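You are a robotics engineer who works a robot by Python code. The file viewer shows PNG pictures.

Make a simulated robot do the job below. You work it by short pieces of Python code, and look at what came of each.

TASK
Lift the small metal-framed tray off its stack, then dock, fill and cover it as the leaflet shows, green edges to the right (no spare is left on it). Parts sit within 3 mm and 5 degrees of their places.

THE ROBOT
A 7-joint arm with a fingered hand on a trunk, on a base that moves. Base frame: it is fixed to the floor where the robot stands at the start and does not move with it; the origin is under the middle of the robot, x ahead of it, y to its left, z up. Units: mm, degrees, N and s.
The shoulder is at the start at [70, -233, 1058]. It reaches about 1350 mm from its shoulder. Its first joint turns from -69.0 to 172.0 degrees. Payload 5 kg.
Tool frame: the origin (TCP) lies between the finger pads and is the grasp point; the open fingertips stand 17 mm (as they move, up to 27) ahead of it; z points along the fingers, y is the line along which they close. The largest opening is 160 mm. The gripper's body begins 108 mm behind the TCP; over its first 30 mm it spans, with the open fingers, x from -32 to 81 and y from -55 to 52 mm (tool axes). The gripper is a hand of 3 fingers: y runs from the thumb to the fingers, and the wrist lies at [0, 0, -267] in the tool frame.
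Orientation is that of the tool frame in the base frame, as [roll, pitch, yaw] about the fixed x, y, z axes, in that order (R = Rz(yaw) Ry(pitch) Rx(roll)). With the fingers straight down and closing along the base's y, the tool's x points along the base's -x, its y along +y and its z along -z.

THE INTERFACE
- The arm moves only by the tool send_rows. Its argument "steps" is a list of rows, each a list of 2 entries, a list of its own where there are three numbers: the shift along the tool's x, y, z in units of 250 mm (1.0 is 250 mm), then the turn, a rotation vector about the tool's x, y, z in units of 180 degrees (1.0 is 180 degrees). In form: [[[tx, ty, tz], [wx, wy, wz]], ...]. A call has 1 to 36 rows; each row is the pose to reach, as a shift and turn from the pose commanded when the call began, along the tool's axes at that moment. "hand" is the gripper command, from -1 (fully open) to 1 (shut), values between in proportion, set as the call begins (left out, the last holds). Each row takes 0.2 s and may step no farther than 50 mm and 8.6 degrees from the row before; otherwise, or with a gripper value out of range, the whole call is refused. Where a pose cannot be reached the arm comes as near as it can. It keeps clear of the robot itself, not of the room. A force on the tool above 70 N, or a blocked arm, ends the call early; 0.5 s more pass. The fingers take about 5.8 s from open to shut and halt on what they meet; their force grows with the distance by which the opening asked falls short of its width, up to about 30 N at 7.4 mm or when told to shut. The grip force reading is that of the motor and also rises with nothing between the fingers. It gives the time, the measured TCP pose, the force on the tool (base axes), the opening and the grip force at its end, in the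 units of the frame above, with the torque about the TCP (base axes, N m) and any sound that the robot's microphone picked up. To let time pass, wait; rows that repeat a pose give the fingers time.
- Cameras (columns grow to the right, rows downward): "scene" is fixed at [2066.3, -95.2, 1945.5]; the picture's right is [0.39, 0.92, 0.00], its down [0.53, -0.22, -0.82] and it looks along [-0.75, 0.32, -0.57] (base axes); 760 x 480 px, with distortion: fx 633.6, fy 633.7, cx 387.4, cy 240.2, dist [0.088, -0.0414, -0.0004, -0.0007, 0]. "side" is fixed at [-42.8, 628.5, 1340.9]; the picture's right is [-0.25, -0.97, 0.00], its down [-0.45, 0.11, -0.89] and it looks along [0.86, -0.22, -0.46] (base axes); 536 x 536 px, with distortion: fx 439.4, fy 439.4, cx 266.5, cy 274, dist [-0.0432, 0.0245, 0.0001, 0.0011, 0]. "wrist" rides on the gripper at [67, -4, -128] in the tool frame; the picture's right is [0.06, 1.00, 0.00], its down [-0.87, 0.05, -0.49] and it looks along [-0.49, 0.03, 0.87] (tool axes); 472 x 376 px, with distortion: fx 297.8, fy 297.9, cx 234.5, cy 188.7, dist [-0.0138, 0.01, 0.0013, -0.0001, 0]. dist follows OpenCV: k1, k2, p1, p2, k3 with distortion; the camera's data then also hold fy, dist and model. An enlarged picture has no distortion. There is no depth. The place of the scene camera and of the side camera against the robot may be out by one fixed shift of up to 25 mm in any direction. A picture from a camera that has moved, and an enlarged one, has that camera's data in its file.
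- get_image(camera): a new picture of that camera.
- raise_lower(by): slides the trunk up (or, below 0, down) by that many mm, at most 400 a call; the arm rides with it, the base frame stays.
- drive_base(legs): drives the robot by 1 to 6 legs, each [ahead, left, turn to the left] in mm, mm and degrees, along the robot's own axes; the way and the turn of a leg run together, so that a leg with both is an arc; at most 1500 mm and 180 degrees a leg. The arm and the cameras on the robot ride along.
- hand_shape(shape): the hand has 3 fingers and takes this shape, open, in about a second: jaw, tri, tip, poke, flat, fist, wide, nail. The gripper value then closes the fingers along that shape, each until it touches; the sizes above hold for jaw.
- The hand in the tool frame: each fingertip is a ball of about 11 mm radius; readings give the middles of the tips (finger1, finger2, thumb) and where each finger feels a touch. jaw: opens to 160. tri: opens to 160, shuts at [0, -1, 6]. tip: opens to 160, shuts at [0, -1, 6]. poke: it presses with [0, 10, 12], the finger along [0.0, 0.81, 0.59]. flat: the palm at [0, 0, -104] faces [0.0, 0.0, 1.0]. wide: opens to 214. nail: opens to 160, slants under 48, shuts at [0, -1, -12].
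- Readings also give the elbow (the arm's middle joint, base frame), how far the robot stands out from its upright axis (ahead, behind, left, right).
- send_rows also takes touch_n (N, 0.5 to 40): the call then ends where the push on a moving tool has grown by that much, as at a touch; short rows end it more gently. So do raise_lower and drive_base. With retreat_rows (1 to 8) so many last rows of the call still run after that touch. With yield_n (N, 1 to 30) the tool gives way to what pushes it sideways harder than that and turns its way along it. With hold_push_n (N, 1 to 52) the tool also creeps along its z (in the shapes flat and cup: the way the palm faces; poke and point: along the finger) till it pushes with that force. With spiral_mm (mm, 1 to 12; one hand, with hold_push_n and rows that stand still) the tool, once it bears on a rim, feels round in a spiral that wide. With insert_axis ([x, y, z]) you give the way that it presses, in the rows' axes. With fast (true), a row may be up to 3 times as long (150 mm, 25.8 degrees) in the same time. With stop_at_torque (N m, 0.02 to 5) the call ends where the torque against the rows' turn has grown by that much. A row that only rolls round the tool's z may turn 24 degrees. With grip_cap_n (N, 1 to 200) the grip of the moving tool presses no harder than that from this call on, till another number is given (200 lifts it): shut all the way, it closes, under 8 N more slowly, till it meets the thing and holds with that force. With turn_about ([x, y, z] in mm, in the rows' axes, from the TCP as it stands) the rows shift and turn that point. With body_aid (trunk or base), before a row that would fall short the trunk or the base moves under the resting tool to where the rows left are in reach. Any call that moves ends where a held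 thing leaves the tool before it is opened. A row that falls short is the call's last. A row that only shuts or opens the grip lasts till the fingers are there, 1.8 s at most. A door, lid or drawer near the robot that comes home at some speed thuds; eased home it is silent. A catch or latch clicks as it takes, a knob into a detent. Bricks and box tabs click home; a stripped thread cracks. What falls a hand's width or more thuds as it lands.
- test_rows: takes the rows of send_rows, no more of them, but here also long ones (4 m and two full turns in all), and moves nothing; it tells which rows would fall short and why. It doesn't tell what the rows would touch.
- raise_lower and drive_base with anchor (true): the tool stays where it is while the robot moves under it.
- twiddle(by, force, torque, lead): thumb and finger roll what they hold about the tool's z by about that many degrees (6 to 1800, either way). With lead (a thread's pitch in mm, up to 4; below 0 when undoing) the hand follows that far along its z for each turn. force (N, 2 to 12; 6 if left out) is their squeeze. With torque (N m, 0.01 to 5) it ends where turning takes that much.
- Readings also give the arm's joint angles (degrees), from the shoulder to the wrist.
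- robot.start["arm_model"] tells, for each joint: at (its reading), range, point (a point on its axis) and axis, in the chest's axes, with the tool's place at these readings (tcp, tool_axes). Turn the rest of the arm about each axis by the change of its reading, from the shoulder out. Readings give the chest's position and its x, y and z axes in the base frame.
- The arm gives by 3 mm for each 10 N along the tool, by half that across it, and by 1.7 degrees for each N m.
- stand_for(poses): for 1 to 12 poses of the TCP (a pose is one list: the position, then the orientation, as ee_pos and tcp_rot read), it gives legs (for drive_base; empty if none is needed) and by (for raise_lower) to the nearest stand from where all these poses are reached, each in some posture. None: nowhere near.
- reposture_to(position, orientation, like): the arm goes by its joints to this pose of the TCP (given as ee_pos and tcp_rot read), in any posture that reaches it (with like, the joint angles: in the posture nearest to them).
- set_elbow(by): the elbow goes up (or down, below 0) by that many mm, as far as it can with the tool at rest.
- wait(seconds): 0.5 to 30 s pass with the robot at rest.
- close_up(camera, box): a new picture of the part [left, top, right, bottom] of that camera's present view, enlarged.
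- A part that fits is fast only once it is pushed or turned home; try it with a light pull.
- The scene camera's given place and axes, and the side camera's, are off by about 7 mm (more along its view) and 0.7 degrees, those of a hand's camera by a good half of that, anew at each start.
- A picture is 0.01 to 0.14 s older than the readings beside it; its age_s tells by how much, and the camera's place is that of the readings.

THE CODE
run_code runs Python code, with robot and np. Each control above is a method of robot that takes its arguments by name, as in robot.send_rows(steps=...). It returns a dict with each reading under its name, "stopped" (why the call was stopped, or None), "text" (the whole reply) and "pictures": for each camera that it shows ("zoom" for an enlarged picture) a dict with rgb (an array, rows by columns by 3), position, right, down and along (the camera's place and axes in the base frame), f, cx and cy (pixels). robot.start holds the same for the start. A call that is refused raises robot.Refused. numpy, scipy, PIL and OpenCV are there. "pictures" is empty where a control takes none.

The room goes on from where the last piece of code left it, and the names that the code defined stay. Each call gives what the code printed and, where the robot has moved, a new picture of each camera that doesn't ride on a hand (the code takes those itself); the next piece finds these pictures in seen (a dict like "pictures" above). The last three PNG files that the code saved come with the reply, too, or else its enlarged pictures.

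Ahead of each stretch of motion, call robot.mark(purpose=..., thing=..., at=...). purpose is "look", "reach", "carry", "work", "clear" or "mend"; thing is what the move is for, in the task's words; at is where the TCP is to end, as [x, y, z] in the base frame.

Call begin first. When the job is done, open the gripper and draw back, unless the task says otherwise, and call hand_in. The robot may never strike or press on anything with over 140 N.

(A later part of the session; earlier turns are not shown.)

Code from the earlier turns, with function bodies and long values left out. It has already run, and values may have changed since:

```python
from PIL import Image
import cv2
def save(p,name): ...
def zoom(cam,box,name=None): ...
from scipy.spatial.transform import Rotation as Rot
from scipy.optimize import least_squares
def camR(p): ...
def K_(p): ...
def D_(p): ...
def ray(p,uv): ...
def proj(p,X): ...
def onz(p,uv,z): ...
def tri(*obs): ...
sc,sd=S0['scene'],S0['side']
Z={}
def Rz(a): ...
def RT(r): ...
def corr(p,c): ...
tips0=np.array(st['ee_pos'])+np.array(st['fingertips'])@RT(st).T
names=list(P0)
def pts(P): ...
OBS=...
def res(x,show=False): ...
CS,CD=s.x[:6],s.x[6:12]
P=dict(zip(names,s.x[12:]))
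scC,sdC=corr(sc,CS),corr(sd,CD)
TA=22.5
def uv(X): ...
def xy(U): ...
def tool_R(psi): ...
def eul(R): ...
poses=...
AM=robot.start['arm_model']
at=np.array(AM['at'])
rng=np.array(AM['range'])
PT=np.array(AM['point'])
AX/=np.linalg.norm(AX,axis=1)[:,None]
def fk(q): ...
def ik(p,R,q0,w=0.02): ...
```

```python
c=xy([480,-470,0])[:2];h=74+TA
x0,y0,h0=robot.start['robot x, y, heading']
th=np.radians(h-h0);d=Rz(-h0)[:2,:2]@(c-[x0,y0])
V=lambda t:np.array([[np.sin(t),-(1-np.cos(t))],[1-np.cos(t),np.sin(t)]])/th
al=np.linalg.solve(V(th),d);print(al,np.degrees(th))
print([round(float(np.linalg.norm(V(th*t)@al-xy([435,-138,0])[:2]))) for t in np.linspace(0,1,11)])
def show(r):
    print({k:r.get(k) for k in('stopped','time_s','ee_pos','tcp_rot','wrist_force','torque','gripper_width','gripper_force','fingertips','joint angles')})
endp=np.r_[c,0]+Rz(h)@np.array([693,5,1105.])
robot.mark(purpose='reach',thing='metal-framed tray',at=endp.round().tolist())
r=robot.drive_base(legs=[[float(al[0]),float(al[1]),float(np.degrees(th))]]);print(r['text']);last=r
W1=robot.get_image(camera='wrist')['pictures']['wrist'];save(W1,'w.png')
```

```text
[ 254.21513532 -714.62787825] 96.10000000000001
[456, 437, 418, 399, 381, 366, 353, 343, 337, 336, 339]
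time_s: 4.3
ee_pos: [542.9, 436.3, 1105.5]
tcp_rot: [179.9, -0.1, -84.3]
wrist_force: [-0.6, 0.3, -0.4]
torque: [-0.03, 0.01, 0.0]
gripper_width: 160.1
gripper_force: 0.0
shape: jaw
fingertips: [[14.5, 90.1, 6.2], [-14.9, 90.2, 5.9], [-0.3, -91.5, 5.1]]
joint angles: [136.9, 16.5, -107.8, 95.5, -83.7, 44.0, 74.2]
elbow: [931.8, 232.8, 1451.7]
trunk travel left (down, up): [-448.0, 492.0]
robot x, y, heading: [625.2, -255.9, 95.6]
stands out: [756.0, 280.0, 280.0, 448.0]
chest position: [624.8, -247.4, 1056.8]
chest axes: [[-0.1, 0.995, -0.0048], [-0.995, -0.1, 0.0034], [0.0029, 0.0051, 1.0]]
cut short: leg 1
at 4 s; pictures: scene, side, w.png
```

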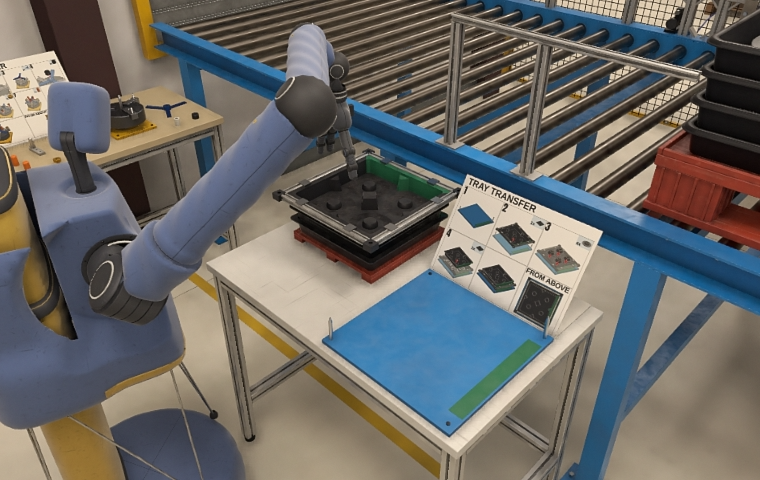

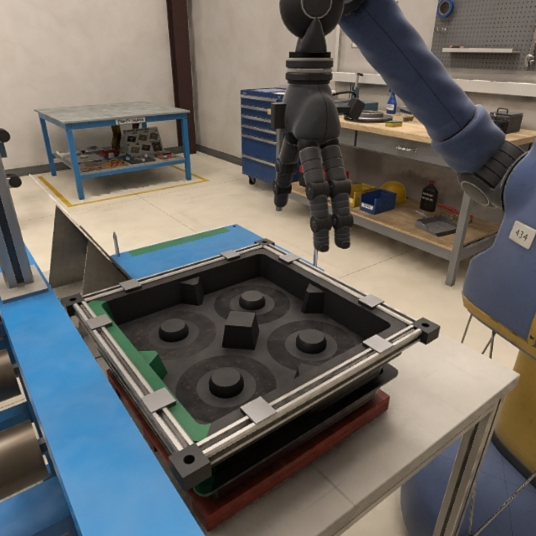

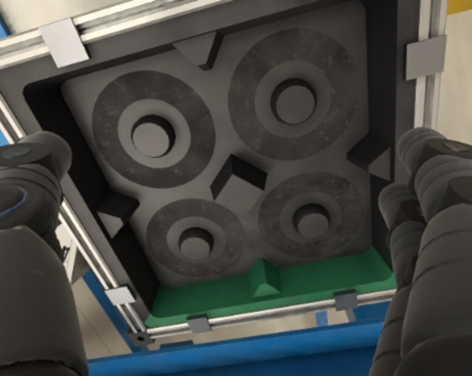

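```python
print({k:v for k,v in last.items() if k in('stopped','cut short','sound')}, list(last))
r1=last
Z['w1']=zoom('wrist',[110,60,360,280],'a.png')
Z['d7']=zoom('side',[260,160,360,260],'b.png')
o=pts(P)
for n in o:
    if n[0] in 'btf' and n not in('th','f1','f2'): print(n,proj(Z['w1'],o[n])[0].round(1))
tips1=np.array(last['ee_pos'])+np.array(last['fingertips'])@RT(last).T
print(proj(corr(Z['d7'],CD),tips1))
Z['w2']=zoom('wrist',[100,300,180,364],'c.png');print(proj(Z['w2'],o['C']))
print(Z['w1']['f'])
```

```text
{'stopped': None, 'cut short': 'leg 1'} ['stopped', 'text', 'time_s', 'ee_pos', 'tcp_rot', 'wrist_force', 'torque', 'gripper_width', 'gripper_force', 'shape', 'fingertips', 'joint angles', 'elbow', 'trunk travel left (down, up)', 'robot x, y, heading', 'stands out', 'chest position', 'chest axes', 'cut short', 'pictures']
bA [341.2  86.1]
bB [371.9 289.6]
bC [171.9 329.3]
bD [ 97.1 146.7]
tE [204.2 250. ]
fE [196.7 223.8]
tN [255.9 275.5]
fN [256.3 253.9]
tW [288.7 231.7]
fW [294.3 202. ]
tS [235.4 203.5]
fS [232.5 168.2]
[[433.45843273 423.86403816]
 [325.57574019 438.71855102]
 [108.85954611 213.46094142]]
[[255.78290593 251.60984798]]
507.5
at 4 s; pictures: a.png, b.png, c.png
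```

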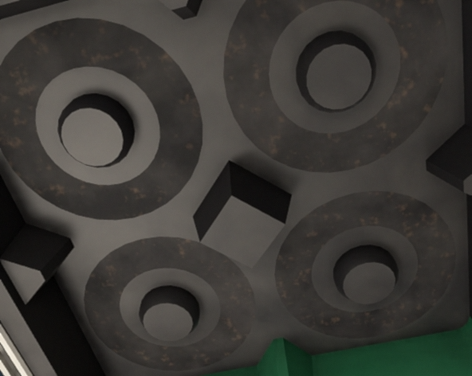

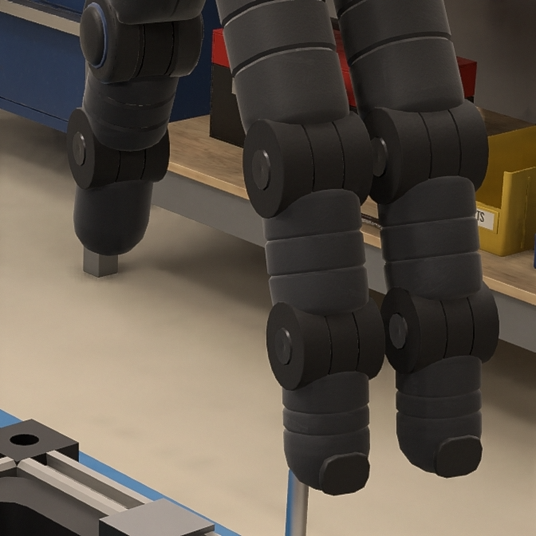

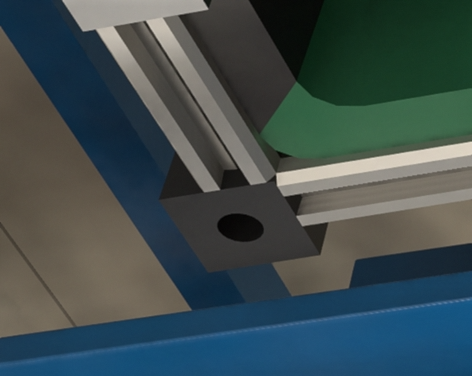

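```python
def corrw(p,c):
    M=camR(p).T
    return corr(p,np.r_[M@c[:3],M@c[3:6]])
KN={'f1':tips0[0],'f2':tips0[1],'th':tips0[2],'f1b':tips1[0],'f2b':tips1[1],'thb':tips1[2]}
OBS+=[('d7','f1b',438,435),('d7','f2b',326,450),('d7','thb',111,218),
('w1','bA',338,76),('w1','bB',369,283),('w1','bC',167,322),('w1','bD',92,137),('w1','tE',200,240),('w1','fE',193,217),('w1','tN',252,267),('w1','tW',285,222),('w1','fW',291,195),('w1','tS',232,195),('w1','fS',229,161),('w2','C',240,227)]
def cam_of(im,x):
    return corr(Z[im],x[:6]) if im[0]=='s' else corr(Z[im],x[6:12]) if im[0]=='d' else corrw(Z[im],x[12:18])
def res(x,show=False):
    P=dict(zip(names,x[18:]));o=pts(P);o.update(KN);out=[]
    for im,n,u,v in OBS:
        e=proj(cam_of(im,x),o[n])[0]-(u,v)
        if show and np.abs(e).max()>1.2: print(im,n,e.round(1))
        out+=list(e/(3 if n in KN else 1))
    out+=list(x[:3]/15)+list(x[3:6]/.5)+list(x[6:9]/15)+list(x[9:12]/.5)+list(x[12:15]/2.5)+list(x[15:18]/.3)
    return np.array(out)
s=least_squares(res,np.r_[CS,CD,np.zeros(6),[P[n] for n in names]])
res(s.x,True); CS,CD,CW=s.x[:6],s.x[6:12],s.x[12:18]; P=dict(zip(names,s.x[18:]))
sg=np.sqrt(np.diag(np.linalg.inv(s.jac.T@s.jac)))
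print(CS.round(2),CD.round(2),CW.round(2)); print({k:(round(float(v),2),round(float(e),1)) for (k,v),e in zip(P.items(),sg[18:])})
```

```text
s1 tS [0.7 1.4]
d2 bB [0.2 1.6]
d1 th [0.4 1.3]
d1 f1 [-2.5  2. ]
d1 f2 [3.7 3.2]
d7 f1b [-1.2 -2.4]
d7 f2b [ 2.3 -2. ]
d7 thb [-4.1  1. ]
w1 tE [0.1 1.4]
w1 tW [-0.2  1.3]
[ -2.51   6.95 -10.17   0.49   0.28  -0.71] [ 10.19   9.59 -18.6   -0.11  -0.13  -0.02] [-0.91  3.23  0.51 -0.19 -0.07 -0.03]
{'tx': (522.74, 1.3), 'ty': (537.43, 0.9), 'tz': (968.12, 0.6), 'ta': (23.21, 0.1), 'h': (191.79, 0.5), 'p': (27.86, 0.2), 'pz': (-12.06, 0.3), 'q': (35.43, 0.3), 'fz': (-49.42, 0.4), 'b': (76.99, 0.2), 'bz': (-34.25, 0.3), 'dx': (1028.32, 1.4), 'dy': (515.4, 1.6), 'dz': (812.32, 1.0), 'da': (22.26, 0.1), 'ph': (71.64, 0.5)}
at 4 s; pictures: none, as the robot has not moved
```

```python
from scipy.interpolate import PchipInterpolator, BSpline
def pose(r=None):
    r=r or last; return np.array(r['ee_pos'],float),RT(r)
def psi_of(R): return np.degrees(np.arctan2(R[1,1],R[0,1]))
def rows_for(ps,Rs,base=None):
    p0,R0=base or pose()
    return [[(R0.T@(np.array(p)-p0)/250).tolist(),(Rot.from_matrix(R0.T@R).as_rotvec()/np.pi).tolist()] for p,R in zip(ps,Rs)]
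def curve(ctrl,vmax=40,wmax=7,acc=14):
    # ctrl: control points [x,y,z,psi] of a quadratic B-spline; returns samples with eased speed
    C=np.array(ctrl,float);n=len(C);k=min(2,n-1)
    t=np.r_[np.zeros(k),np.linspace(0,1,n-k+1),np.ones(k)]
    X=BSpline(t,C,k)(np.linspace(0,1,600))
    dX=np.diff(X,axis=0);ds=np.maximum(np.linalg.norm(dX[:,:3],axis=1),np.abs(dX[:,3])*vmax/wmax)+1e-9;S=np.r_[0,np.cumsum(ds)]
    N=1
    while True:
        i=np.arange(N);v=np.minimum(vmax,np.minimum(i+.7,N-i-.3)*acc)
        if v.sum()>=S[-1]:break
        N+=1
    s=np.cumsum(v)/v.sum()*S[-1]
    return np.column_stack([np.interp(s,S,X[:,j]) for j in range(4)])
def plan(ctrl,Rend=None,**k):
    p0,R0=pose();ps0=psi_of(R0);ps0+=360*round((ctrl[0][3]-ps0)/360)
    X=curve([[*p0,ps0]]+[list(c) for c in ctrl],**k)
    e0=Rot.from_matrix(tool_R(ps0).T@R0).as_rotvec();e1=np.zeros(3) if Rend is None else Rot.from_matrix(tool_R(X[-1,3]).T@Rend).as_rotvec()
    N=len(X)
    Rs=[tool_R(x[3])@Rot.from_rotvec(e0+(e1-e0)*(i+1)/N).as_matrix() for i,x in enumerate(X)]
    return X,rows_for(X[:,:3],Rs)
def send(rows,**k):
    global last
    last=robot.send_rows(steps=rows,**k);show(last)
    ex={a:b for a,b in last.items() if a not in robot.start and a!='pictures'}
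    if ex:print(ex)
    return last
def hv(w): return 1-2*w/160
TC=np.array([P['tx'],P['ty']]);DC=np.array([P['dx'],P['dy']])
g0=P['ta']+135;g1=P['da']+45
def U(u,v,z,ps): return [*xy([u,v,z]),ps]
carry=[[*TC,949,g0],[*TC,1030,g0],U(700,200,1035,g0-3),U(850,60,1035,g0-45),U(1080,55,1020,g1),[*DC,1000,g1],[*DC,930,g1]]
X=curve(carry)
def clear(X,half=208):
    for x in X:
        c=uv(x[:3]);a=x[3]-135-TA
        t=np.linspace(-1,1,41);B=np.vstack([np.c_[t,t*0+1],np.c_[t,t*0-1],np.c_[t*0+1,t],np.c_[t*0-1,t]])*half@Rz(a)[:2,:2].T+c[:2]
        vl=297+(x[2]-30-803)*144/258
        dl=np.hypot(np.maximum(935-B[:,0],0),np.maximum(vl-B[:,1],0)).min()
        print(c,round(x[3]),'leaf',round(dl),'rail',round(530-B[:,1].max()),'vmin',round(B[:,1].min()))
clear(X)
Xa=X[::3];Xa=np.vstack([[*TC,949,g0],Xa,[*DC,843,g1]])
print(robot.test_rows(steps=rows_for(Xa[:,:3],[tool_R(a) for a in Xa[:,3]]))['text'])
```

```text
[689. 296. 959.] 158 leaf 39 rail 23 vmin 85
[689. 294. 982.] 158 leaf 39 rail 26 vmin 84
[ 690.  281. 1016.] 158 leaf 37 rail 40 vmin 72
[ 694.  248. 1033.] 157 leaf 30 rail 71 vmin 37
[ 707.  211. 1034.] 153 leaf 8 rail 96 vmin -12
[ 729.  179. 1035.] 147 leaf 56 rail 109 vmin -63
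[ 753.  151. 1035.] 140 leaf 93 rail 119 vmin -109
[ 778.  128. 1035.] 133 leaf 113 rail 127 vmin -147
[ 803.  107. 1035.] 127 leaf 120 rail 138 vmin -178
[ 830.   91. 1034.] 120 leaf 108 rail 147 vmin -201
[ 859.   77. 1033.] 113 leaf 82 rail 159 vmin -217
[ 889.   68. 1032.] 106 leaf 50 rail 170 vmin -224
[ 920.   61. 1030.] 99 leaf 60 rail 182 vmin -226
[ 953.   58. 1028.] 93 leaf 71 rail 195 vmin -219
[ 988.   57. 1026.] 86 leaf 85 rail 210 vmin -206
[1024.   57. 1023.] 79 leaf 101 rail 228 vmin -188
[1063.   59. 1019.] 73 leaf 116 rail 246 vmin -166
[1101.   65. 1013.] 68 leaf 123 rail 256 vmin -144
[1133.   77.  996.] 67 leaf 102 rail 244 vmin -132
[1145.   82.  963.] 67 leaf 78 rail 239 vmin -127
[1147.   83.  940.] 67 leaf 65 rail 238 vmin -126
[1147.   83.  930.] 67 leaf 59 rail 238 vmin -126
every row is in reach
fingertips at the last pose, as now bent (base frame): [[1048.0, 603.0, 839.0], [1076.0, 591.0, 839.0], [992.0, 429.0, 840.0]]
at 4 s; pictures: scene, side
```

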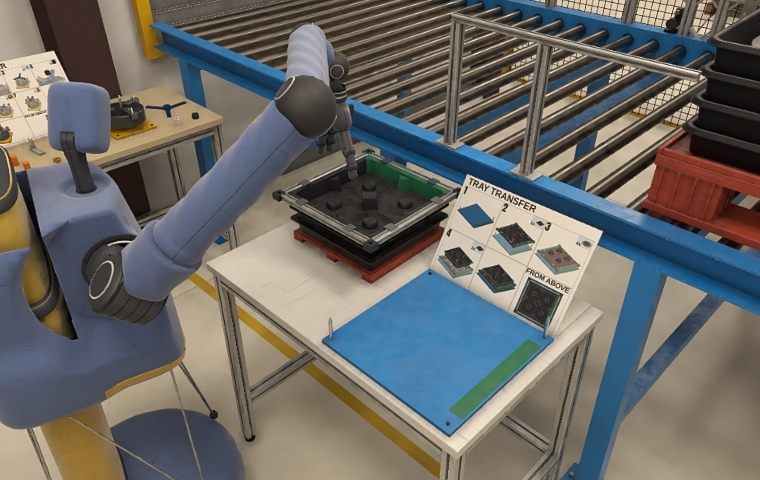

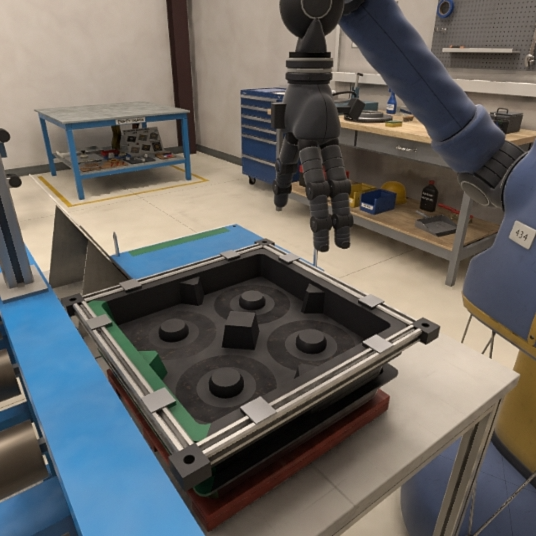

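```python
robot.mark(purpose='reach',thing='metal-framed tray',at=[*TC.round(1),950])
X,rows=plan([[*TC,1080,g0],[*TC,1010,g0],[*TC,950,g0]],vmax=20,wmax=5,acc=8);print(len(rows))
send(rows,hand=hv(72))
W=robot.get_image(camera='wrist')['pictures']['wrist'];save(W,'w.png')
a=zoom('side',[180,260,300,380],'a.png');b=zoom('scene',[306,155,432,235],'b.png')
o=pts(P)
for n in ('tE','tS','tW','tN','fS','fW'): print(n,proj(corrw(W,CW),o[n])[0].round(1))
```

```text
14
{'stopped': None, 'time_s': 8.2, 'ee_pos': [521.8, 535.6, 951.8], 'tcp_rot': [-180.0, 0.0, -111.7], 'wrist_force': [0.2, 0.8, -0.9], 'torque': [-0.03, 0.0, 0.01], 'gripper_width': 71.6, 'gripper_force': 0.1, 'fingertips': [[15.1, 46.1, 6.1], [-15.3, 46.7, 5.6], [-0.6, -48.2, 4.6]], 'joint angles': [129.3, 11.3, -120.6, 90.1, -68.7, 38.1, 102.9]}
{"joints allow a turn about the tool's z of": [70.0, -290.0]}
tE [193.6 213.1]
tS [193.1 138.7]
tW [282.4 144.2]
tN [271.4 217.3]
fS [191.8 104.6]
fW [284.2 110.5]
at 8 s; pictures: scene, side, w.png, a.png, b.png
```

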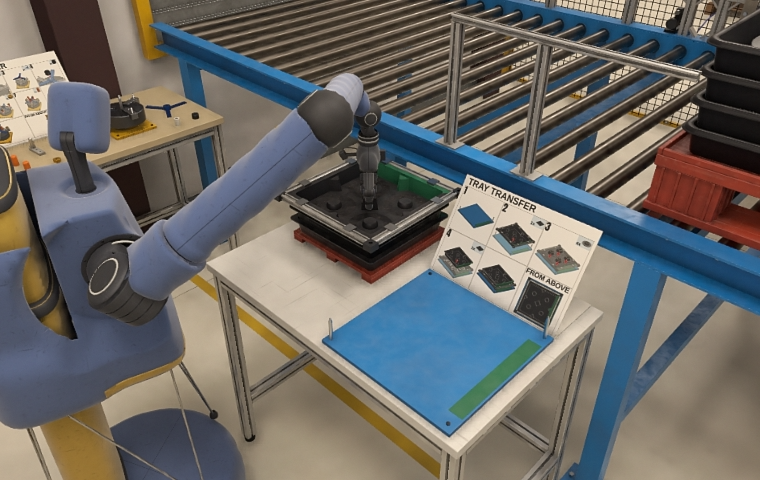

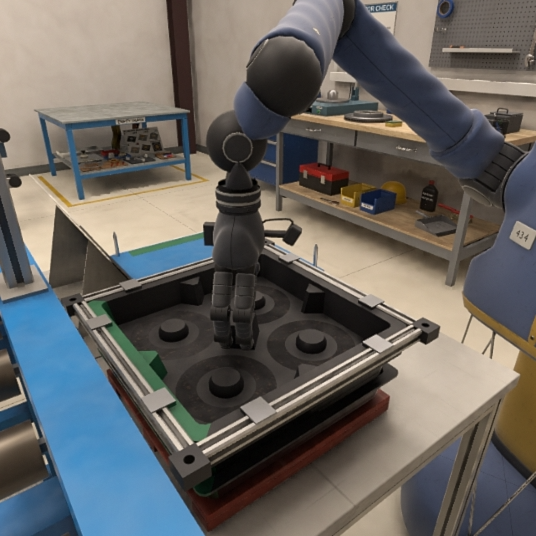

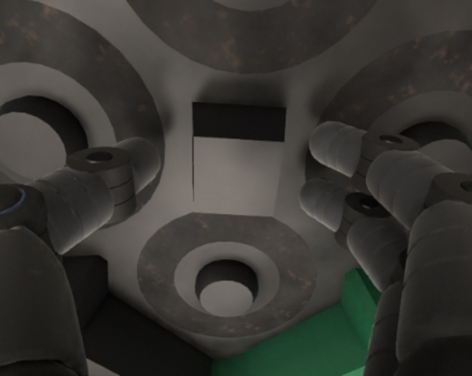

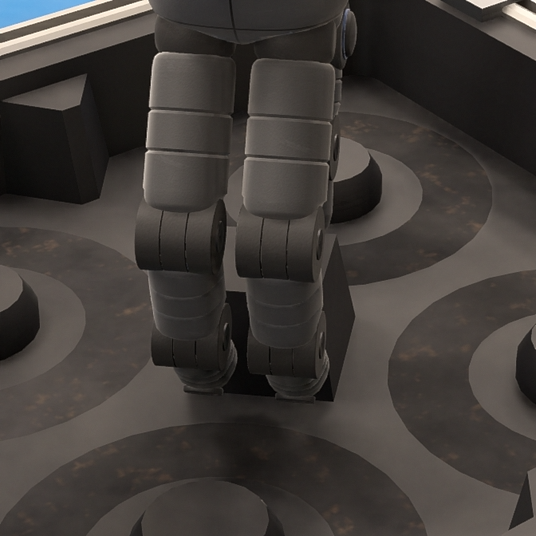

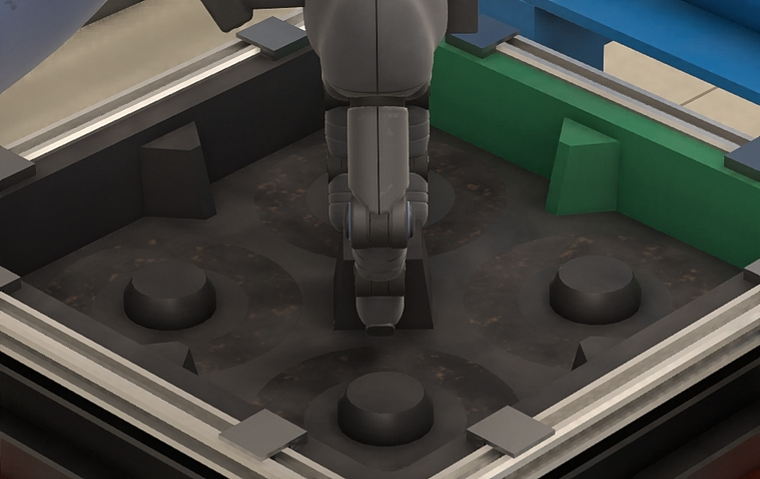

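```python
Z['w3']=zoom('wrist',[90,70,390,330]);Z['d8']=a;Z['s7']=b;r2=last
robot.mark(purpose='reach',thing='metal-framed tray',at=[*TC.round(1),939])
X,rows=plan([[*TC,939,g0]],vmax=8,acc=6);print(len(rows))
send(rows+[rows[-1]]*6,hand=1)
W=robot.get_image(camera='wrist')['pictures']['wrist'];save(W,'w.png')
a=zoom('side',[180,260,300,380],'a.png');save(Z['w3'],'b.png')
```

```text
3
{'stopped': None, 'time_s': 10.1, 'ee_pos': [522.1, 538.0, 937.7], 'tcp_rot': [-180.0, 0.0, -111.7], 'wrist_force': [-0.9, -0.1, 0.0], 'torque': [0.01, 0.06, 0.01], 'gripper_width': 41.6, 'gripper_force': 30.5, 'fingertips': [[15.5, 32.4, 5.7], [-14.7, 33.3, 5.8], [0.1, -29.7, 4.8]], 'joint angles': [128.4, 11.6, -120.6, 90.5, -68.2, 37.0, 103.2]}
{'mean force': [-0.81, -0.19, 0.16], 'touch': [[15.4, 24.7, 7.0], [-15.9, 24.9, 6.9], [0.3, -22.2, 6.4]], "joints allow a turn about the tool's z of": [70.0, -290.0]}
at 10 s; pictures: scene, side, w.png, a.png, b.png
```

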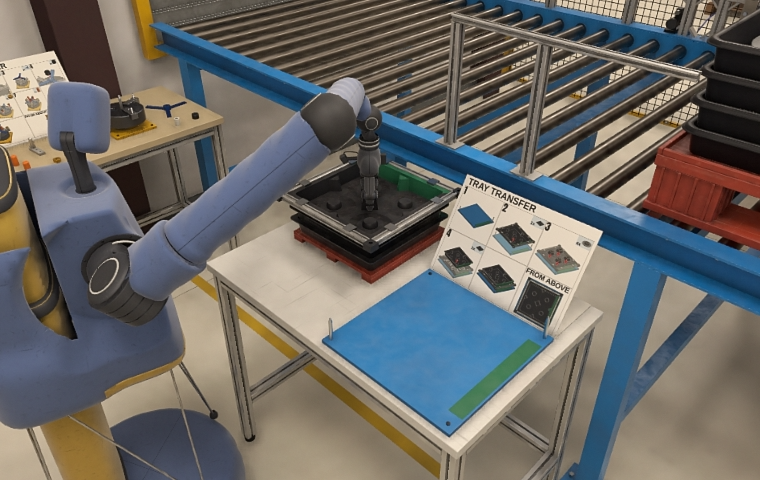

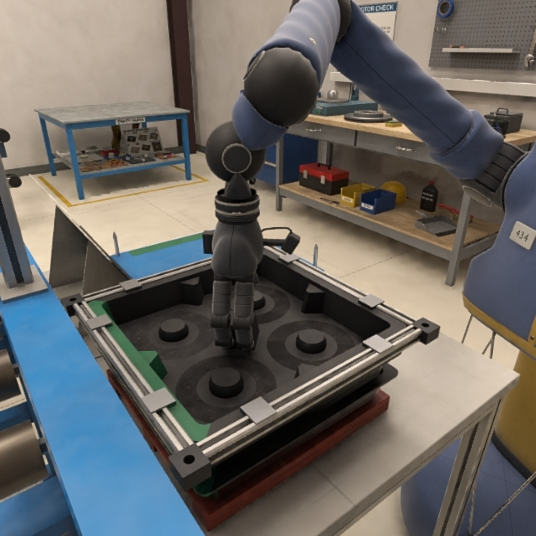

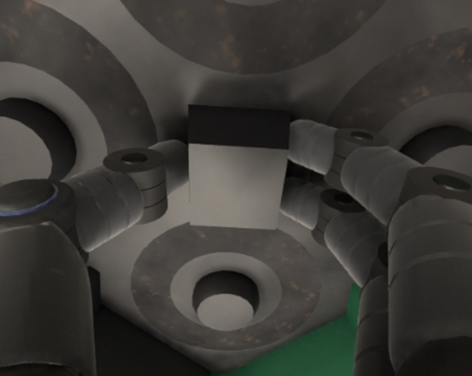

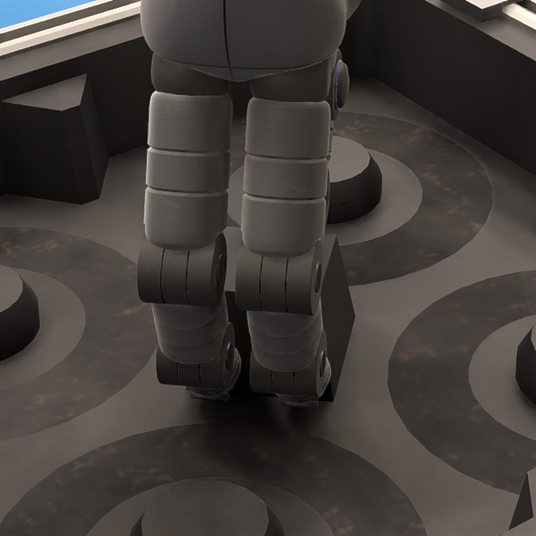

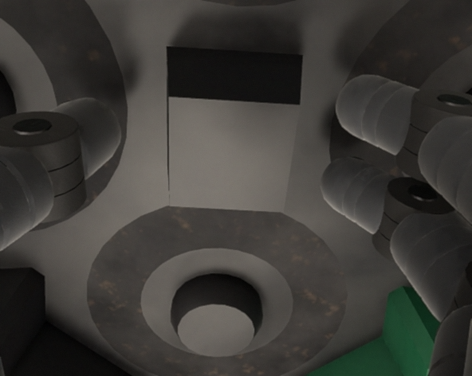

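```python
rg=last;Wg=W
robot.mark(purpose='carry',thing='metal-framed tray',at=[*DC.round(1),836])
X,rows=plan([[*pose()[0][:2],990,g0]],vmax=12,acc=4);print(len(rows))
send(rows)
W=robot.get_image(camera='wrist')['pictures']['wrist'];save(W,'w.png')
a=zoom('scene',[255,120,485,290],'a.png')
```

```text
7
{'stopped': None, 'time_s': 12.0, 'ee_pos': [522.7, 538.0, 992.2], 'tcp_rot': [-180.0, 0.0, -111.7], 'wrist_force': [0.1, -0.1, -13.5], 'torque': [-0.02, 0.02, 0.0], 'gripper_width': 41.0, 'gripper_force': 30.1, 'fingertips': [[15.5, 32.4, 5.7], [-14.6, 31.6, 5.9], [0.1, -29.7, 4.8]], 'joint angles': [131.5, 10.9, -120.3, 88.1, -70.9, 40.9, 100.5]}
{'touch': [[15.3, 24.4, 7.0], [-14.8, 25.0, 6.8], [0.3, -21.8, 6.1]], "joints allow a turn about the tool's z of": [70.0, -290.0]}
at 12 s; pictures: scene, side, w.png, a.png
```

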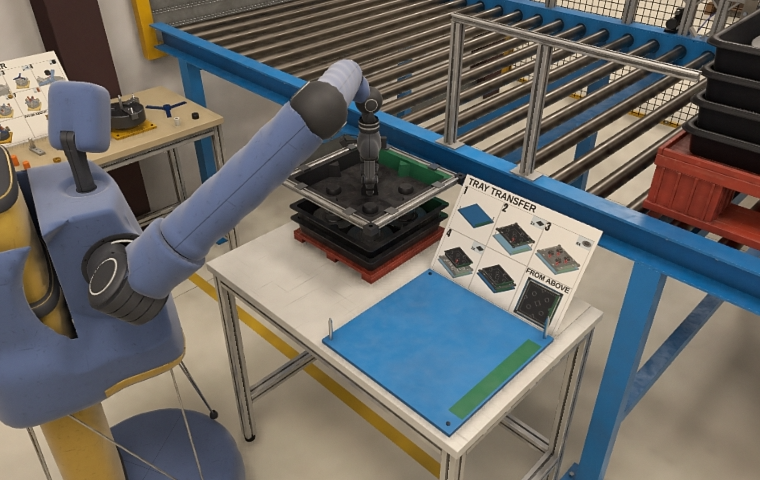

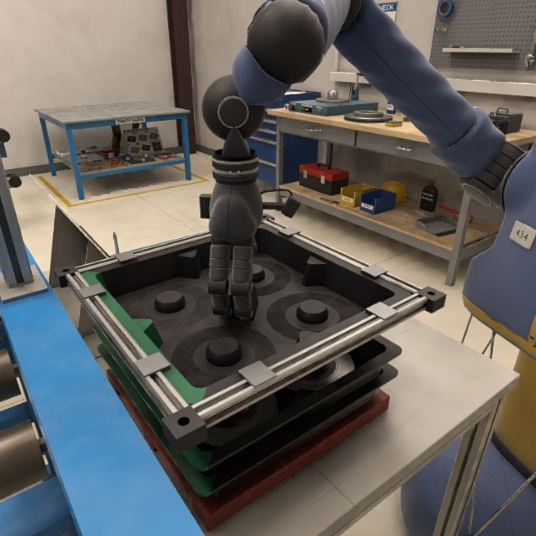

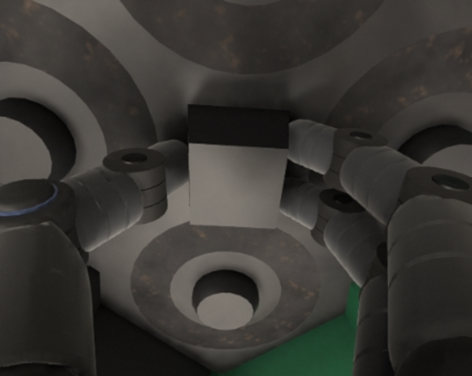

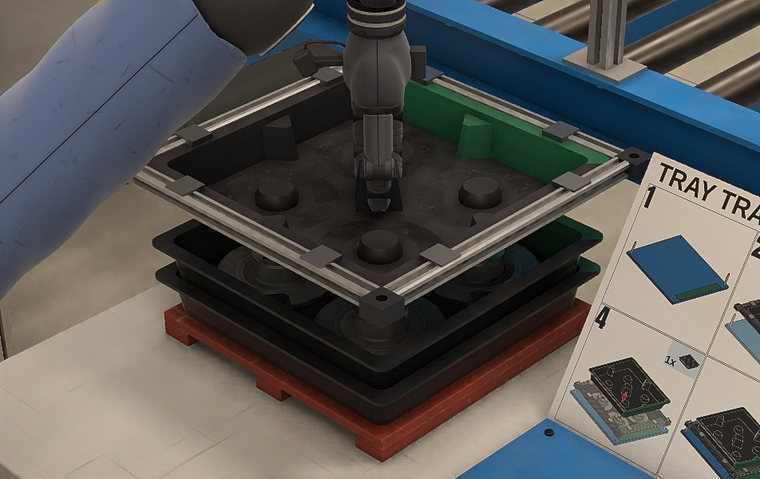

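```python
ctrl=[U(680,270,1005,g0),U(680,140,1005,g0),U(860,35,1005,g0-45),U(1080,50,985,g1),[*DC,960,g1],[*DC,892,g1]]
X,rows=plan(ctrl,vmax=36,wmax=6,acc=9);print(len(rows));clear(X)
t=robot.test_rows(steps=rows)['text'];print(t)
```

```text
26
[687. 292. 995.] 158 leaf 41 rail 27 vmin 81
[684. 277. 999.] 158 leaf 45 rail 42 vmin 66
[ 682.  254. 1003.] 158 leaf 47 rail 65 vmin 43
[ 680.  222. 1005.] 158 leaf 49 rail 97 vmin 11
[ 682.  186. 1005.] 158 leaf 46 rail 135 vmin -23
[ 695.  154. 1005.] 154 leaf 47 rail 157 vmin -65
[ 717.  127. 1005.] 149 leaf 87 rail 166 vmin -110
[ 741.  107. 1005.] 143 leaf 117 rail 170 vmin -146
[ 764.   91. 1005.] 137 leaf 135 rail 172 vmin -176
[ 788.   78. 1005.] 131 leaf 140 rail 174 vmin -200
[ 812.   67. 1004.] 125 leaf 133 rail 176 vmin -220
[ 837.   58. 1004.] 120 leaf 116 rail 180 vmin -234
[ 863.   51. 1003.] 114 leaf 88 rail 185 vmin -243
[ 889.   46. 1001.] 108 leaf 56 rail 191 vmin -247
[915.  43. 999.] 102 leaf 58 rail 198 vmin -246
[943.  42. 997.] 96 leaf 65 rail 206 vmin -240
[971.  43. 995.] 90 leaf 72 rail 215 vmin -229
[999.  45. 992.] 84 leaf 82 rail 226 vmin -214
[1030.   48.  989.] 78 leaf 92 rail 239 vmin -195
[1064.   53.  984.] 73 leaf 103 rail 251 vmin -173
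[1097.   60.  977.] 68 leaf 107 rail 260 vmin -150
[1127.   73.  964.] 67 leaf 88 rail 248 vmin -136
[1142.   80.  936.] 67 leaf 66 rail 241 vmin -129
[1146.   82.  913.] 67 leaf 51 rail 239 vmin -127
[1147.   83.  898.] 67 leaf 41 rail 238 vmin -126
[1147.   83.  892.] 67 leaf 38 rail 238 vmin -126
every row is in reach
fingertips at the last pose, as now bent (base frame): [[1027.0, 548.0, 885.0], [1054.0, 537.0, 885.0], [1016.0, 485.0, 886.0]]
at 12 s; pictures: scene, side
```

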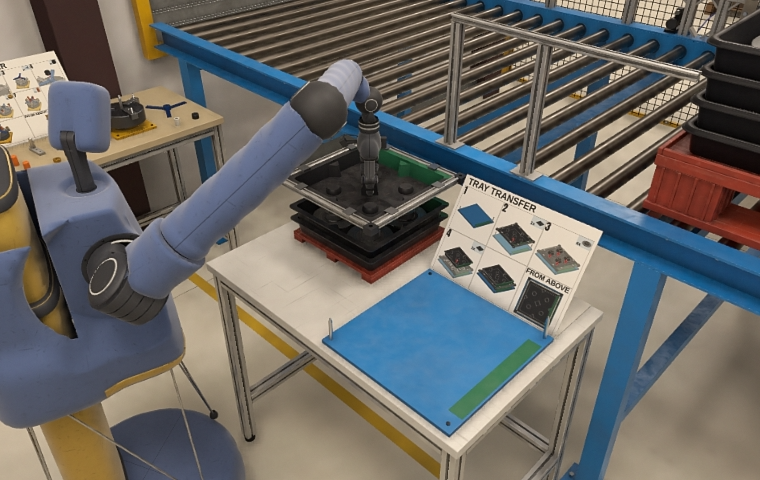

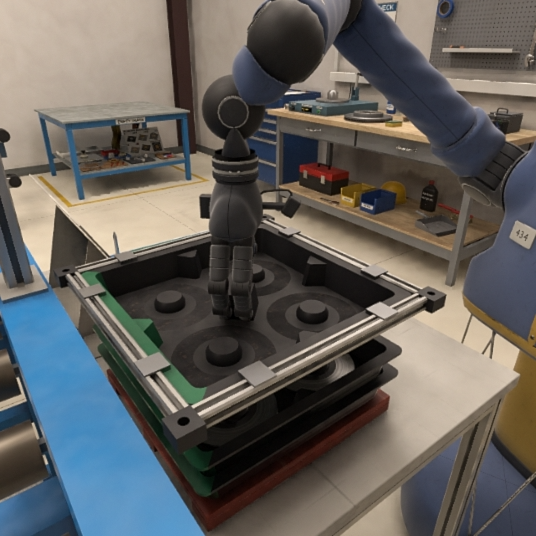

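```python
send(rows)
Z['sa']=zoom('scene',[310,230,570,430],'a.png')
Z['da']=zoom('side',[85,190,345,320],'b.png')
W=robot.get_image(camera='wrist')['pictures']['wrist'];save(W,'w.png')
```

```text
{'stopped': None, 'time_s': 17.7, 'ee_pos': [1028.8, 513.2, 888.6], 'tcp_rot': [-179.8, 0.0, 157.0], 'wrist_force': [0.5, -0.1, -13.5], 'torque': [-0.04, -0.03, 0.0], 'gripper_width': 40.9, 'gripper_force': 29.6, 'fingertips': [[15.5, 32.4, 5.7], [-14.6, 31.6, 5.9], [0.1, -29.7, 4.8]], 'joint angles': [138.5, 52.4, -137.6, 102.7, -78.2, 25.0, 159.7]}
{'touch': [[14.2, 25.4, 7.1], [-14.0, 25.0, 7.1], [0.4, -21.9, 6.6]], "joints allow a turn about the tool's z of": [10.0, -330.0]}
at 18 s; pictures: scene, side, a.png, b.png, w.png
```

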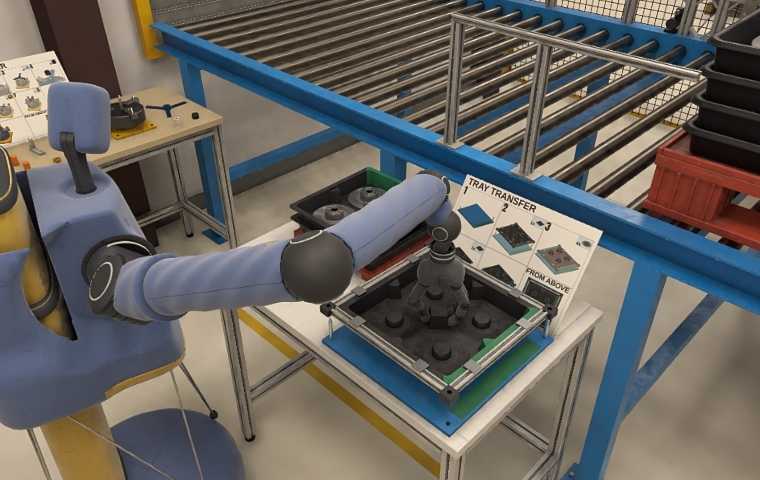

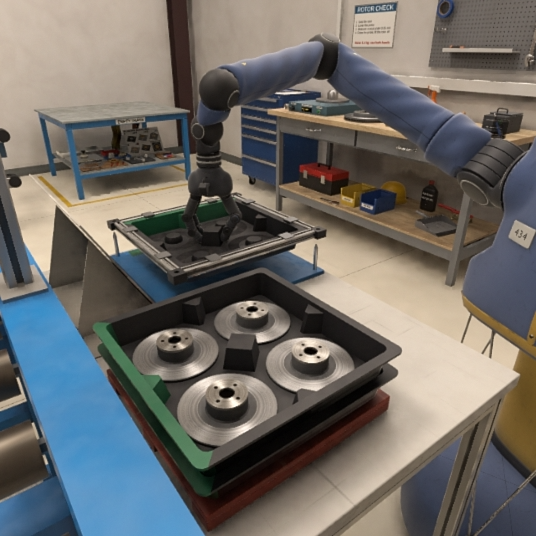

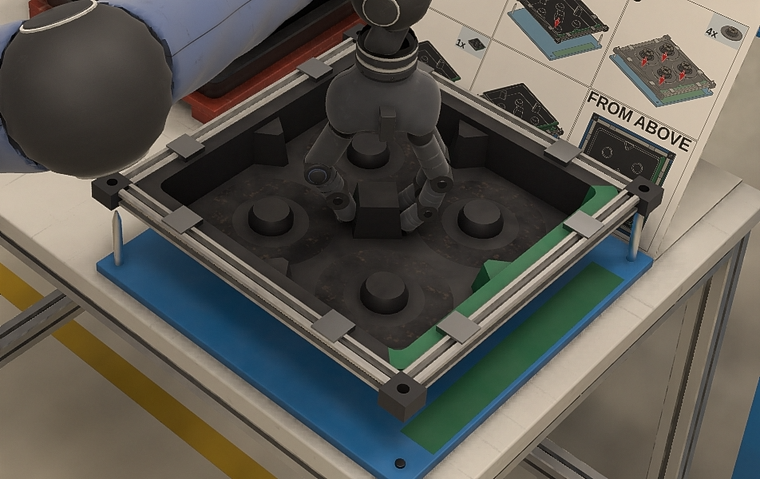

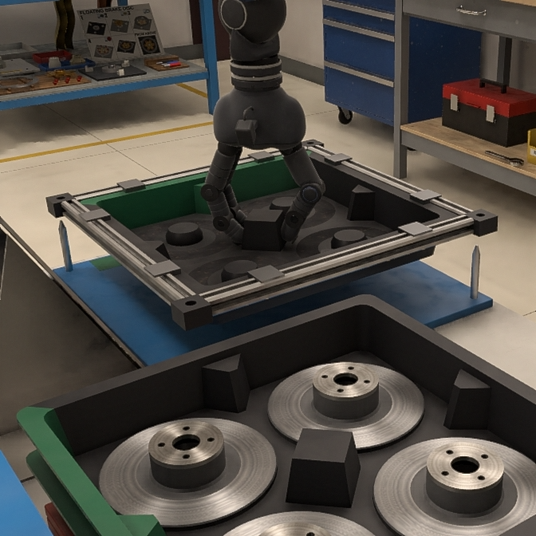

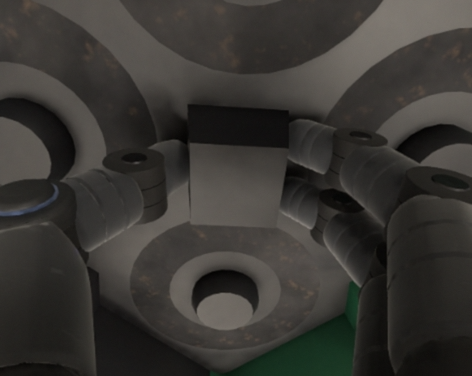

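```python
def zat(cam,X,w=None):
    base=corr(sc,CS) if cam=='scene' else corr(sd,CD)
    u,v=proj(base,X)[0]
    hw,hh=((63,40) if cam=='scene' else (44,44)) if w is None else w
    p=zoom(cam,[int(u-hw),int(v-hh),int(u+hw),int(v+hh)])
    return corr(p,CS if cam=='scene' else CD)
def patch(p,X,half=45,sc_=4,marks=(),gamma=.7):
    u,v=np.round(proj(p,X)[0]).astype(int)
    im=cv2.getRectSubPix(p['rgb'],(2*half+1,2*half+1),(float(u),float(v)))
    im=cv2.resize(im,None,fx=sc_,fy=sc_,interpolation=cv2.INTER_CUBIC);im=((im/255.)**gamma*255).astype(np.uint8)
    for m,c in marks:
        a=(np.array(m)-[u-half,v-half]+.5)*sc_-.5
        cv2.drawMarker(im,(int(round(a[0])),int(round(a[1]))),c,cv2.MARKER_CROSS,8,1)
    return im
def hole(p,X,rad=5.8,srch=18):
    # best match of a dark disc on a lighter ring, both level at X
    g=cv2.GaussianBlur(p['rgb'].astype(np.float32).mean(2),(0,0),.7);a=np.linspace(0,2*np.pi,40,endpoint=False);c=np.c_[np.cos(a),np.sin(a),0*a]
    i_=np.vstack([proj(p,X+c*rad*f) for f in(.5,.8)]);o_=np.vstack([proj(p,X+c*rad*f) for f in(1.2,1.5)])
    from scipy.ndimage import map_coordinates as mc
    g=np.minimum(g,70)
    f=lambda d:mc(g,(o_+d).T[::-1],order=1).mean()-mc(g,(i_+d).T[::-1],order=1).mean()-mc(g,(o_+d).T[::-1],order=1).std()
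    d=max((np.array([x,y]) for x in range(-srch,srch+1) for y in range(-srch,srch+1)),key=f)
    d=max((d+[x,y] for x in np.arange(-1,1.1,.25) for y in np.arange(-1,1.1,.25)),key=f)
    return proj(p,X)[0]+d
HL=np.array([[-1,-1,0],[1,1,0],[1,-1,0],[-1,1,0.]])*P['h']
def frame_pose(c0,a0,use=(('scene',0),('scene',1),('scene',2),('side',0),('side',1),('side',3))):
    obs=[];ims=[]
    for cam,i in use:
        X=c0+Rz(a0)@HL[i];p=zat(cam,X);m=hole(p,X);obs.append((p,i,m));ims.append(patch(p,X-[0,0,10],half=55,sc_=3,marks=[(m,(255,0,0))]))
    f=lambda x:np.concatenate([proj(p,x[:3]+Rot.from_euler('xyz',x[3:],degrees=True).apply(HL[i]))[0]-m for p,i,m in obs])
    s=least_squares(f,np.r_[c0,0,0,a0]);print('frame',s.x.round(2),'res',s.fun.round(1))
    n=len(ims)//2;Image.fromarray(np.vstack([np.hstack(ims[:n]),np.hstack(ims[n:2*n])])).save('a.png');return s.x
F=frame_pose(pose()[0]+[0,0,30],22.0)
for i in(0,1): print('hole-pin',(F[:3]+Rot.from_euler('xyz',F[3:],degrees=True).apply(HL[i])-(np.r_[DC,P['dz']+P['ph']]+Rz(P['da'])@HL[i])).round(1))
```

```text
frame [ 1.02987e+03  5.12320e+02  9.18710e+02 -7.90000e-01  7.20000e-01
  2.18400e+01] res [ 0.5  0.   0.  -0.2 -0.3  0.3  0.1 -0.3 -0.1 -0.   0.1  0.2]
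hole-pin [-0.2 -2.3 39.8]
hole-pin [ 3.3 -3.9 29.7]
at 18 s; pictures: a.png
```

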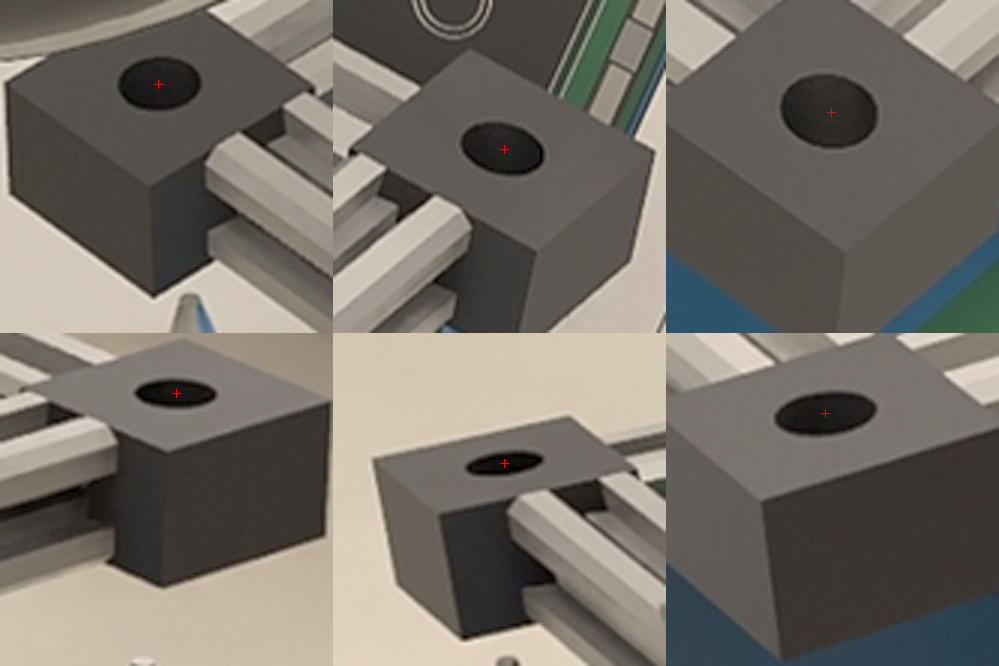

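```python
np.set_printoptions(suppress=True,precision=2)
p0,R0=pose()
dR=Rz(P['da'])@Rot.from_euler('xyz',F[3:],degrees=True).as_matrix().T
p1=np.r_[DC,F[2]]+dR@(p0-F[:3]);R1=dR@R0;print(p1,eul(R1))
zs=[887,885,881,876,871,866,861,856,851,846,842,839,837,835,833,831]
robot.mark(purpose='carry',thing='metal-framed tray',at=[*p1[:2].round(1),835])
send(rows_for([[*p1[:2],z] for z in zs],[R1]*len(zs)),touch_n=8)
F=frame_pose(pose()[0]+[0,0,30],22.2)
a=zoom('scene',[310,230,570,440],'b.png')
```

```text
[1027.44  516.8   888.61] [179.13283747858904, -0.04574861350437108, 157.41460959298826]
{'stopped': "stopped in row 16: the force on the tool changed by as much as was asked; the commanded pose now lies on the row's line, as far along as the tool got", 'time_s': 21.6, 'ee_pos': [1026.0, 516.8, 837.8], 'tcp_rot': [178.9, 0.0, 157.4], 'wrist_force': [0.0, -0.9, -8.8], 'torque': [-0.09, 0.03, 0.0], 'gripper_width': 40.9, 'gripper_force': 29.8, 'fingertips': [[15.5, 32.4, 5.7], [-14.6, 31.6, 5.9], [0.1, -29.7, 4.8]], 'joint angles': [134.8, 53.4, -138.0, 104.4, -74.2, 20.3, 161.4]}
{'touch': [[14.5, 25.7, 6.2], [-15.2, 24.4, 6.8], [0.5, -21.8, 6.2]], "joints allow a turn about the tool's z of": [10.0, -330.0], 'stopped in row 16': "the force on the tool changed by as much as was asked; the commanded pose now lies on the row's line, as far along as the tool got"}
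frame [1026.5   515.86  865.79    0.18    0.28   22.22] res [-19.8   0.1  16.2   1.6  -2.2   0.3   2.8   0.6 -11.3   2.8   0.4   0.4]
at 22 s; pictures: scene, side, a.png, b.png
```

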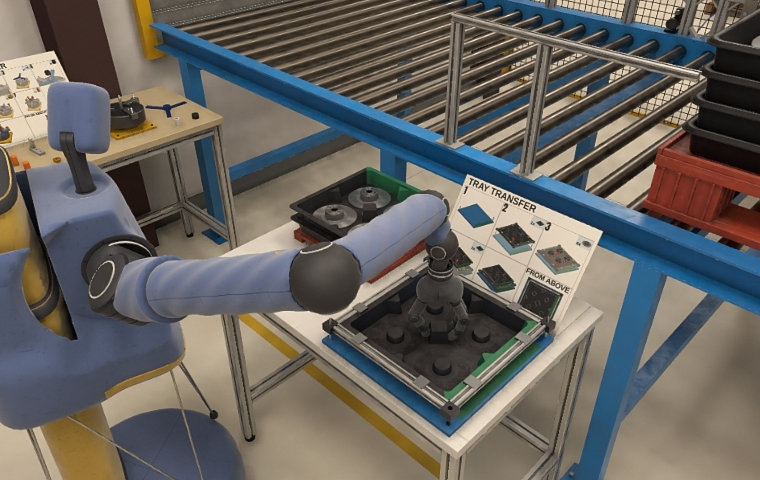

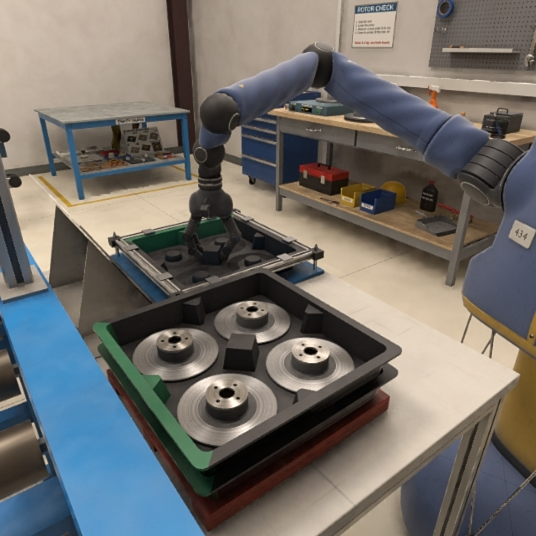

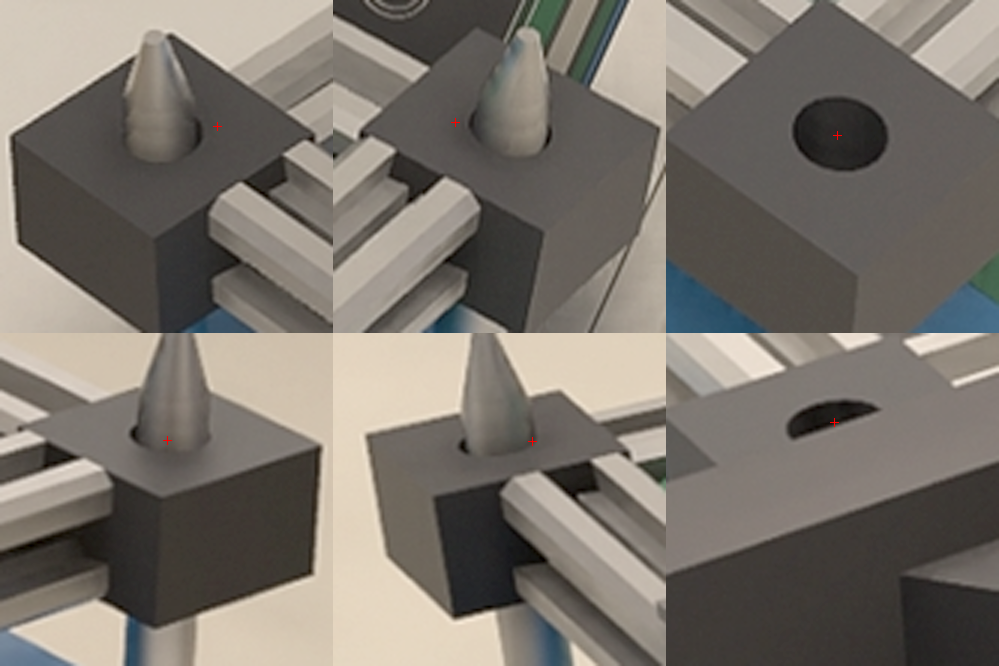

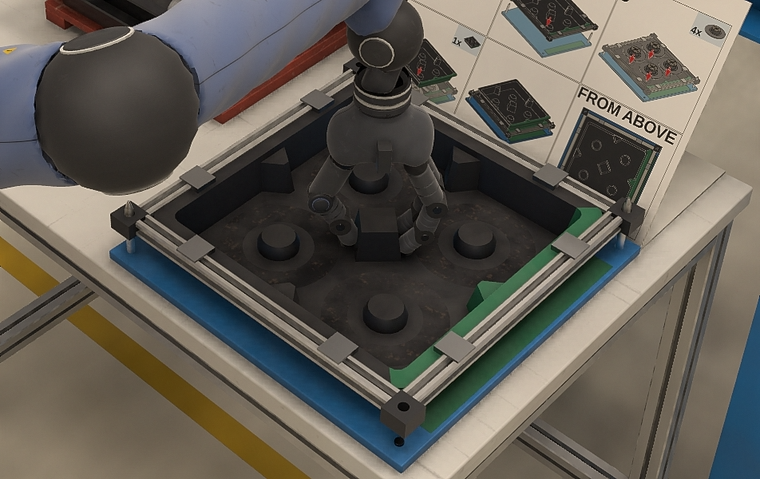

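```python
Z['dr']=zoom('side',[120,250,370,470],'a.png')
Z['sr']=zoom('scene',[295,160,421,240],'b.png')
Z['dr2']=zoom('side',[170,350,285,465],'c.png')
for k in('dr','sr','dr2'):print(Z[k]['f'])
```

```text
932.0
3800.0
2016.8
at 22 s; pictures: a.png, b.png, c.png
```

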